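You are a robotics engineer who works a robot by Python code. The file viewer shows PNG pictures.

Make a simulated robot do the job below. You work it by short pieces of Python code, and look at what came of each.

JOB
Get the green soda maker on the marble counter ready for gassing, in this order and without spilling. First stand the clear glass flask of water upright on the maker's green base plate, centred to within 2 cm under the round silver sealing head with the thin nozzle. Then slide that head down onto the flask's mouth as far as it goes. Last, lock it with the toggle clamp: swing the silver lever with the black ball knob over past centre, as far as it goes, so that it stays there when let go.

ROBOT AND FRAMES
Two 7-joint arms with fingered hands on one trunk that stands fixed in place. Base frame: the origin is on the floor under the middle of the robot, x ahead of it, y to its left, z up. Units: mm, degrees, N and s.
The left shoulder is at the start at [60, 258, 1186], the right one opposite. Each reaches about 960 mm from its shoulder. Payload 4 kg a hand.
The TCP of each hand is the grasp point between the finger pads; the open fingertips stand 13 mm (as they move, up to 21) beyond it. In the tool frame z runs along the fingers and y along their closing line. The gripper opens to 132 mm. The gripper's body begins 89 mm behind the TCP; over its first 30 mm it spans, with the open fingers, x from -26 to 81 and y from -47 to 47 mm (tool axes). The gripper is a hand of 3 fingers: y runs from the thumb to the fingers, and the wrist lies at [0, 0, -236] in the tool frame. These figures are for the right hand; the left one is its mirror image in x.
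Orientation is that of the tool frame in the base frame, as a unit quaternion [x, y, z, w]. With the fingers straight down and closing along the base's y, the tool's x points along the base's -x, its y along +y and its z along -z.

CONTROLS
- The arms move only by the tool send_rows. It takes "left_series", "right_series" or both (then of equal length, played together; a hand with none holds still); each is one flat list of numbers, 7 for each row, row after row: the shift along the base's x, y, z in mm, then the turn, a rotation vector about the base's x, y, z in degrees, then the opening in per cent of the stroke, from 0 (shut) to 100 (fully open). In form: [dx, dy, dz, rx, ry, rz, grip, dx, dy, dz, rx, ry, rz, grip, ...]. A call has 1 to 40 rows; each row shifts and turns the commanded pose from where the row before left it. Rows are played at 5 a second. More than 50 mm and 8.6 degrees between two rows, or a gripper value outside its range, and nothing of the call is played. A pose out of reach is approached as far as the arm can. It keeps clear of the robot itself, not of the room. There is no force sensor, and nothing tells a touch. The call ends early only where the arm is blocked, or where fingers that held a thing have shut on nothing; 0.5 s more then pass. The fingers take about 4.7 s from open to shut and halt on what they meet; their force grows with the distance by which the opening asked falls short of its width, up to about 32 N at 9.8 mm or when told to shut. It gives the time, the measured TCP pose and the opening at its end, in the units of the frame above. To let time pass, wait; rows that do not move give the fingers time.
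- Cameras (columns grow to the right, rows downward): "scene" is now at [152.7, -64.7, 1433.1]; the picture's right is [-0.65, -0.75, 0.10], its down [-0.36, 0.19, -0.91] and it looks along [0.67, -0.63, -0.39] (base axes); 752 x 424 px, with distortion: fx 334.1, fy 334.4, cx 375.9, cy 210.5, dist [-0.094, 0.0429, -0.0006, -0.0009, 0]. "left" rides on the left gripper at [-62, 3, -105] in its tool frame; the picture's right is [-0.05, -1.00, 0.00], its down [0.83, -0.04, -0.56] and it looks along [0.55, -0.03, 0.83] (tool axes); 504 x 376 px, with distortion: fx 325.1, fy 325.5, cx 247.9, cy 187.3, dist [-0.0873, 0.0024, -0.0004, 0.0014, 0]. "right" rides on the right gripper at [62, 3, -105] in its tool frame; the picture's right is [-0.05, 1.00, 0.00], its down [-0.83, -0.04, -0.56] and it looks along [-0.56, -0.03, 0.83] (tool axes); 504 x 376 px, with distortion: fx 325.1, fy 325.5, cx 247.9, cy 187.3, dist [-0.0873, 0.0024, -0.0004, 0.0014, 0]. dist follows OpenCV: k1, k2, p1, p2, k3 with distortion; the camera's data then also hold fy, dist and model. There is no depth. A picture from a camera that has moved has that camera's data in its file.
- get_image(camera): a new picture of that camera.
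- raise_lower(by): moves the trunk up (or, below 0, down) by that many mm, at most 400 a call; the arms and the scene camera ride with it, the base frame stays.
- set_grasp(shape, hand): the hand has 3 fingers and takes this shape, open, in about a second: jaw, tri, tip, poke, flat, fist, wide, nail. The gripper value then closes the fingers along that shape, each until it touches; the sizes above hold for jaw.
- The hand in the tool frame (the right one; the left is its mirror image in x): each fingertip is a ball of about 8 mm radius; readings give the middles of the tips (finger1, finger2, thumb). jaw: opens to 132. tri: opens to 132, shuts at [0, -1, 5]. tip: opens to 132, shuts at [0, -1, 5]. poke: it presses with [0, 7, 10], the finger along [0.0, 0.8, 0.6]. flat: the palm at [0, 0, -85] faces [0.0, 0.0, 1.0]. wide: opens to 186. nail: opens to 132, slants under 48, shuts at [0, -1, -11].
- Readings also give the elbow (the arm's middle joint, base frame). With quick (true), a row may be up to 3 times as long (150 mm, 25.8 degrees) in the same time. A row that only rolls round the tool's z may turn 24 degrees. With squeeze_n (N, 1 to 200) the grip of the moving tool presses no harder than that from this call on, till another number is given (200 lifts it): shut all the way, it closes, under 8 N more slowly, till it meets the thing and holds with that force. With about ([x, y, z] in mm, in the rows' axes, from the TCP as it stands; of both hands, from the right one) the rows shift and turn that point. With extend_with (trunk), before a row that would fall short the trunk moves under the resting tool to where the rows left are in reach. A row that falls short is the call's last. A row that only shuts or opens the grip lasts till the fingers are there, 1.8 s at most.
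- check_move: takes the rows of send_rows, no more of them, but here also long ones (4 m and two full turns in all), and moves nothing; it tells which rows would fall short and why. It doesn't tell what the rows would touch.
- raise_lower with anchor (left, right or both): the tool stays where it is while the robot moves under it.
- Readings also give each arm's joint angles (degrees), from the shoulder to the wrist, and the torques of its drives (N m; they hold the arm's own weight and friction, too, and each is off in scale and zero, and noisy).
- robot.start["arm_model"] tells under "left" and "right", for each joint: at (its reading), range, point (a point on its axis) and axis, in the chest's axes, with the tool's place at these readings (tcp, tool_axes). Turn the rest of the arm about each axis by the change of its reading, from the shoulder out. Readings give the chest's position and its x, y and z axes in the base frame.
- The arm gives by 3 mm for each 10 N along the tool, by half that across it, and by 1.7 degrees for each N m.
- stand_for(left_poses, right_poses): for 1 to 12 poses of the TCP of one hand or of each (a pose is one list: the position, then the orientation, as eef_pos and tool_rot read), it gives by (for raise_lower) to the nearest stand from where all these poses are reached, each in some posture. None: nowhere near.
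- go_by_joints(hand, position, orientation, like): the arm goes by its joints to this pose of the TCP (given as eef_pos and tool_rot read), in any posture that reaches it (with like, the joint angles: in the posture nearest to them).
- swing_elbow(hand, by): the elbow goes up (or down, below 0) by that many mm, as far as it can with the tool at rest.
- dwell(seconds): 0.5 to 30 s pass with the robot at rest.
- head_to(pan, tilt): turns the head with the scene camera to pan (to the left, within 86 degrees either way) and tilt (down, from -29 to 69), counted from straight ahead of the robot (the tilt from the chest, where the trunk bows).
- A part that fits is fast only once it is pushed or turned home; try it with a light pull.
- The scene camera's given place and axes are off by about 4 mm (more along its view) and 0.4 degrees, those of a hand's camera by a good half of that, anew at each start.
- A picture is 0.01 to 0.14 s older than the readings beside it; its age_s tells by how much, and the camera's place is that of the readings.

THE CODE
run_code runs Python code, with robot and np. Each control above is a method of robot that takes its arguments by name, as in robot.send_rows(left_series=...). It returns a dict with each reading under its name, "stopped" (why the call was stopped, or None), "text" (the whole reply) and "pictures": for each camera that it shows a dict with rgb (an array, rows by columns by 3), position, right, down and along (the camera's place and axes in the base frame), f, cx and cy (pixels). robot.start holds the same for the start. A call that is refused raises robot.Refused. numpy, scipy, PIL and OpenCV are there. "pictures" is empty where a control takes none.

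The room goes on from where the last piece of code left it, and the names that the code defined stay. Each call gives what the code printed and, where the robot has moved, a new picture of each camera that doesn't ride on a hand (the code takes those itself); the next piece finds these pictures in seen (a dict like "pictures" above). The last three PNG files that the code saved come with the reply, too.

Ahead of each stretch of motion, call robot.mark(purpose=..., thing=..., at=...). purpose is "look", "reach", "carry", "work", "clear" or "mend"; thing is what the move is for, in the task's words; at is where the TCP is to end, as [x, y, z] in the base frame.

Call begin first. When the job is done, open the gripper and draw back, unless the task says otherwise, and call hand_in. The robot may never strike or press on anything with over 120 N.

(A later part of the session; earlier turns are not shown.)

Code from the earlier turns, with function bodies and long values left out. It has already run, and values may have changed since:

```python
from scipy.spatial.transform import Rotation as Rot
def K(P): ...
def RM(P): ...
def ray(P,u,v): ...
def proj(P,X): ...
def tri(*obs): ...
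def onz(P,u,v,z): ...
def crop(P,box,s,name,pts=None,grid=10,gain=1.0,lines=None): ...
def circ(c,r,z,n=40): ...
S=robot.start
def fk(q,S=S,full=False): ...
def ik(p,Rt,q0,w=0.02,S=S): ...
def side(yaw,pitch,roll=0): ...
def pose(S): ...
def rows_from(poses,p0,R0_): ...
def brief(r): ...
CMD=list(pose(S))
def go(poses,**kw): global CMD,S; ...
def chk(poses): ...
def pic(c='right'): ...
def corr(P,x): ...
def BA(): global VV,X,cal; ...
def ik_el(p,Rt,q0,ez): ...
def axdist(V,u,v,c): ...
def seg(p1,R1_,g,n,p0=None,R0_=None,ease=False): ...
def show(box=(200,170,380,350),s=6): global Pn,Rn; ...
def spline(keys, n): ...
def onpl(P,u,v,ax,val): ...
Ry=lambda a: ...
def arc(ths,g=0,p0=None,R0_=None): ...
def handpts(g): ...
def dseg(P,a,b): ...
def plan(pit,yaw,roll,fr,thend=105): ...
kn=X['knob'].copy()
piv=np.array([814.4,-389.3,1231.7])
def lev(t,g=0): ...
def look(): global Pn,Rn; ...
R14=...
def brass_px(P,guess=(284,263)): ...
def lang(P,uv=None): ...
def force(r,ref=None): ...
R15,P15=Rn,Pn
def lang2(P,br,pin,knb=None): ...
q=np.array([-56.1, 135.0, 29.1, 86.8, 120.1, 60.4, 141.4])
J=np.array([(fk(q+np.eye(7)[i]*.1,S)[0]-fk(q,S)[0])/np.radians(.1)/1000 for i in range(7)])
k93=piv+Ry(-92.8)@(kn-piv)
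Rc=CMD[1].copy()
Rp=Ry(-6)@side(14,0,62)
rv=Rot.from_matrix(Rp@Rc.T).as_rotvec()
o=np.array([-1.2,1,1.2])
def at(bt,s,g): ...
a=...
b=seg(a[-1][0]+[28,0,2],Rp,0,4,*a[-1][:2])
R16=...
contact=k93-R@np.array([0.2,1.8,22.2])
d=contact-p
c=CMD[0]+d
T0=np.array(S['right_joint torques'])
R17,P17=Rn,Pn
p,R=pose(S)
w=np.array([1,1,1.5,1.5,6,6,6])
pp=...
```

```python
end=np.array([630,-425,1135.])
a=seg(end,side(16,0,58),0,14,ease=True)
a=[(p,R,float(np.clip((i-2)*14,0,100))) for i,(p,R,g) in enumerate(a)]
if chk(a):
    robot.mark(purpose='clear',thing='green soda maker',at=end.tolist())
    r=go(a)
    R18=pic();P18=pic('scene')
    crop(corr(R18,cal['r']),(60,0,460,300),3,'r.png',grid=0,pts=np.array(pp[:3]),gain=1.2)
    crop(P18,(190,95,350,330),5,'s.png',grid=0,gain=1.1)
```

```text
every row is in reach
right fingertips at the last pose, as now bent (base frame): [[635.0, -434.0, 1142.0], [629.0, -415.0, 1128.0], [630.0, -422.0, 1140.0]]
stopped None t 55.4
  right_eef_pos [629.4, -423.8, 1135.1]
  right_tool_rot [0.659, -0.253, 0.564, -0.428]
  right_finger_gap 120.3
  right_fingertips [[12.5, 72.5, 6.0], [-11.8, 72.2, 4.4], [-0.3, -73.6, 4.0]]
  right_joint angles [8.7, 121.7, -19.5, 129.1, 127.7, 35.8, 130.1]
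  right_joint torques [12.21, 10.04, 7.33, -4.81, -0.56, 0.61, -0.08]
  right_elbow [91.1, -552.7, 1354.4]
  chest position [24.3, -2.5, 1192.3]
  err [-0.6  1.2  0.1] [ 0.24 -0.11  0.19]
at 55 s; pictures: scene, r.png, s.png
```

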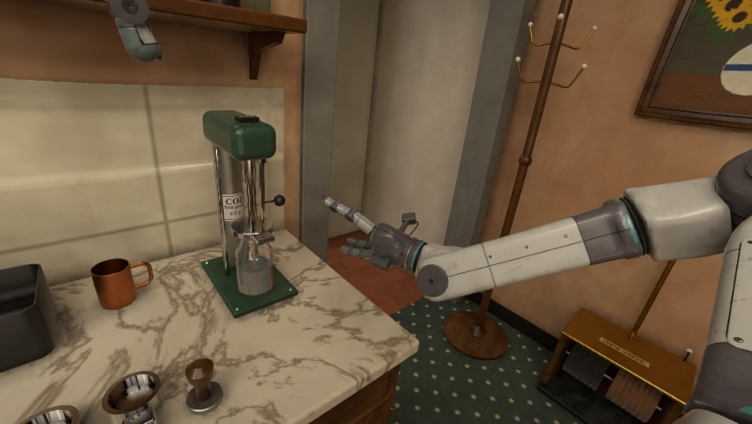

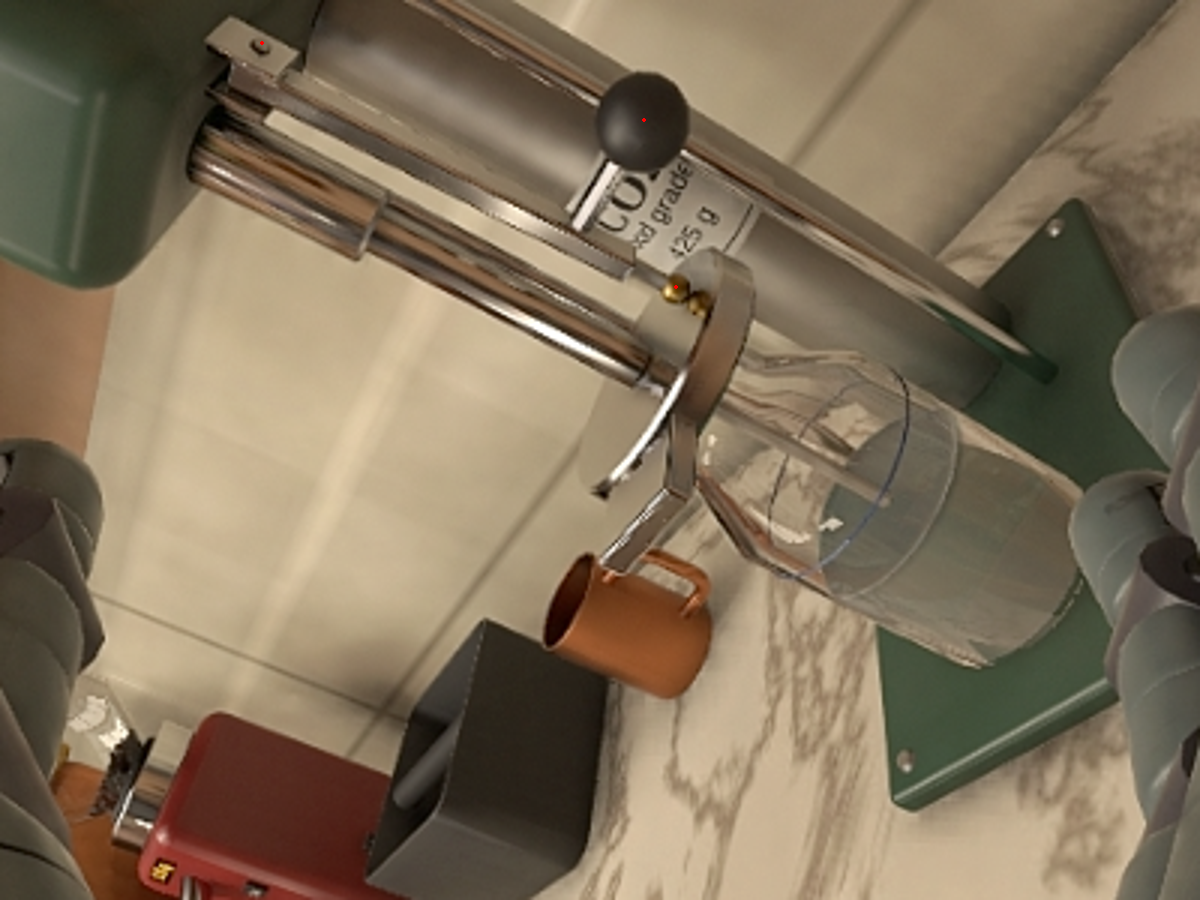

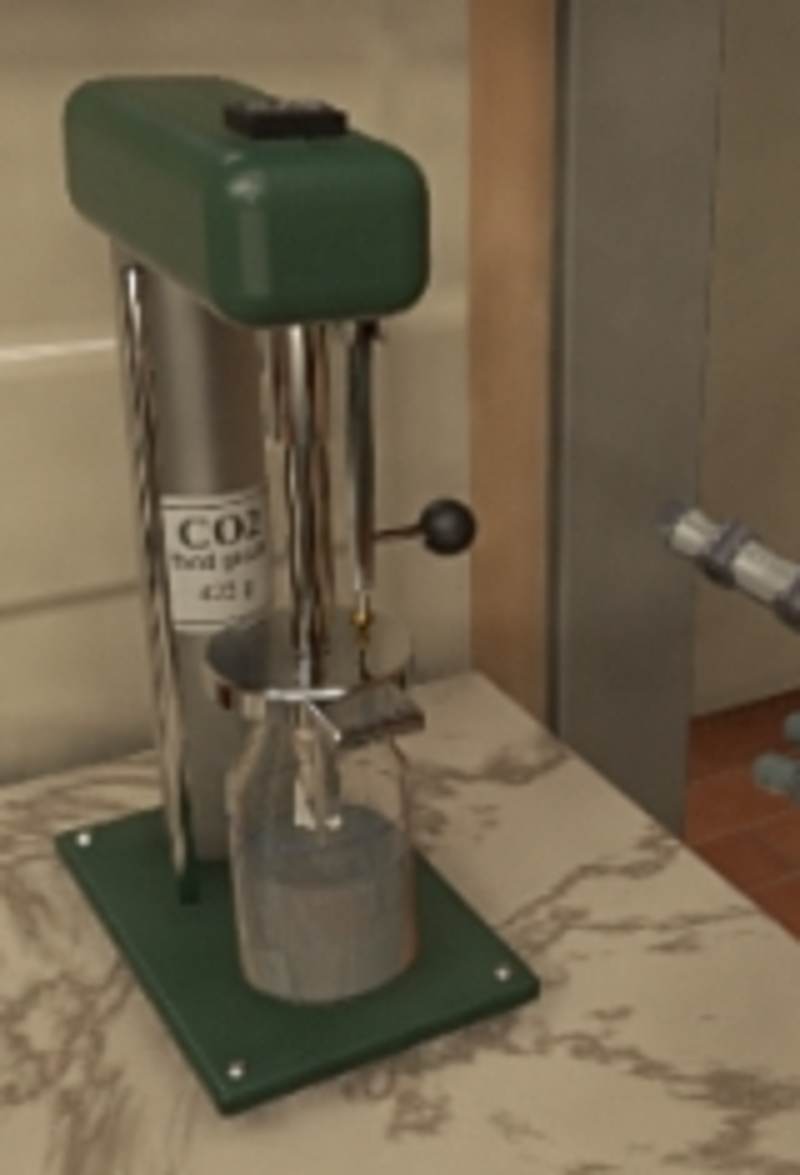

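Request:
hand_in()

```text
Handed in.
```

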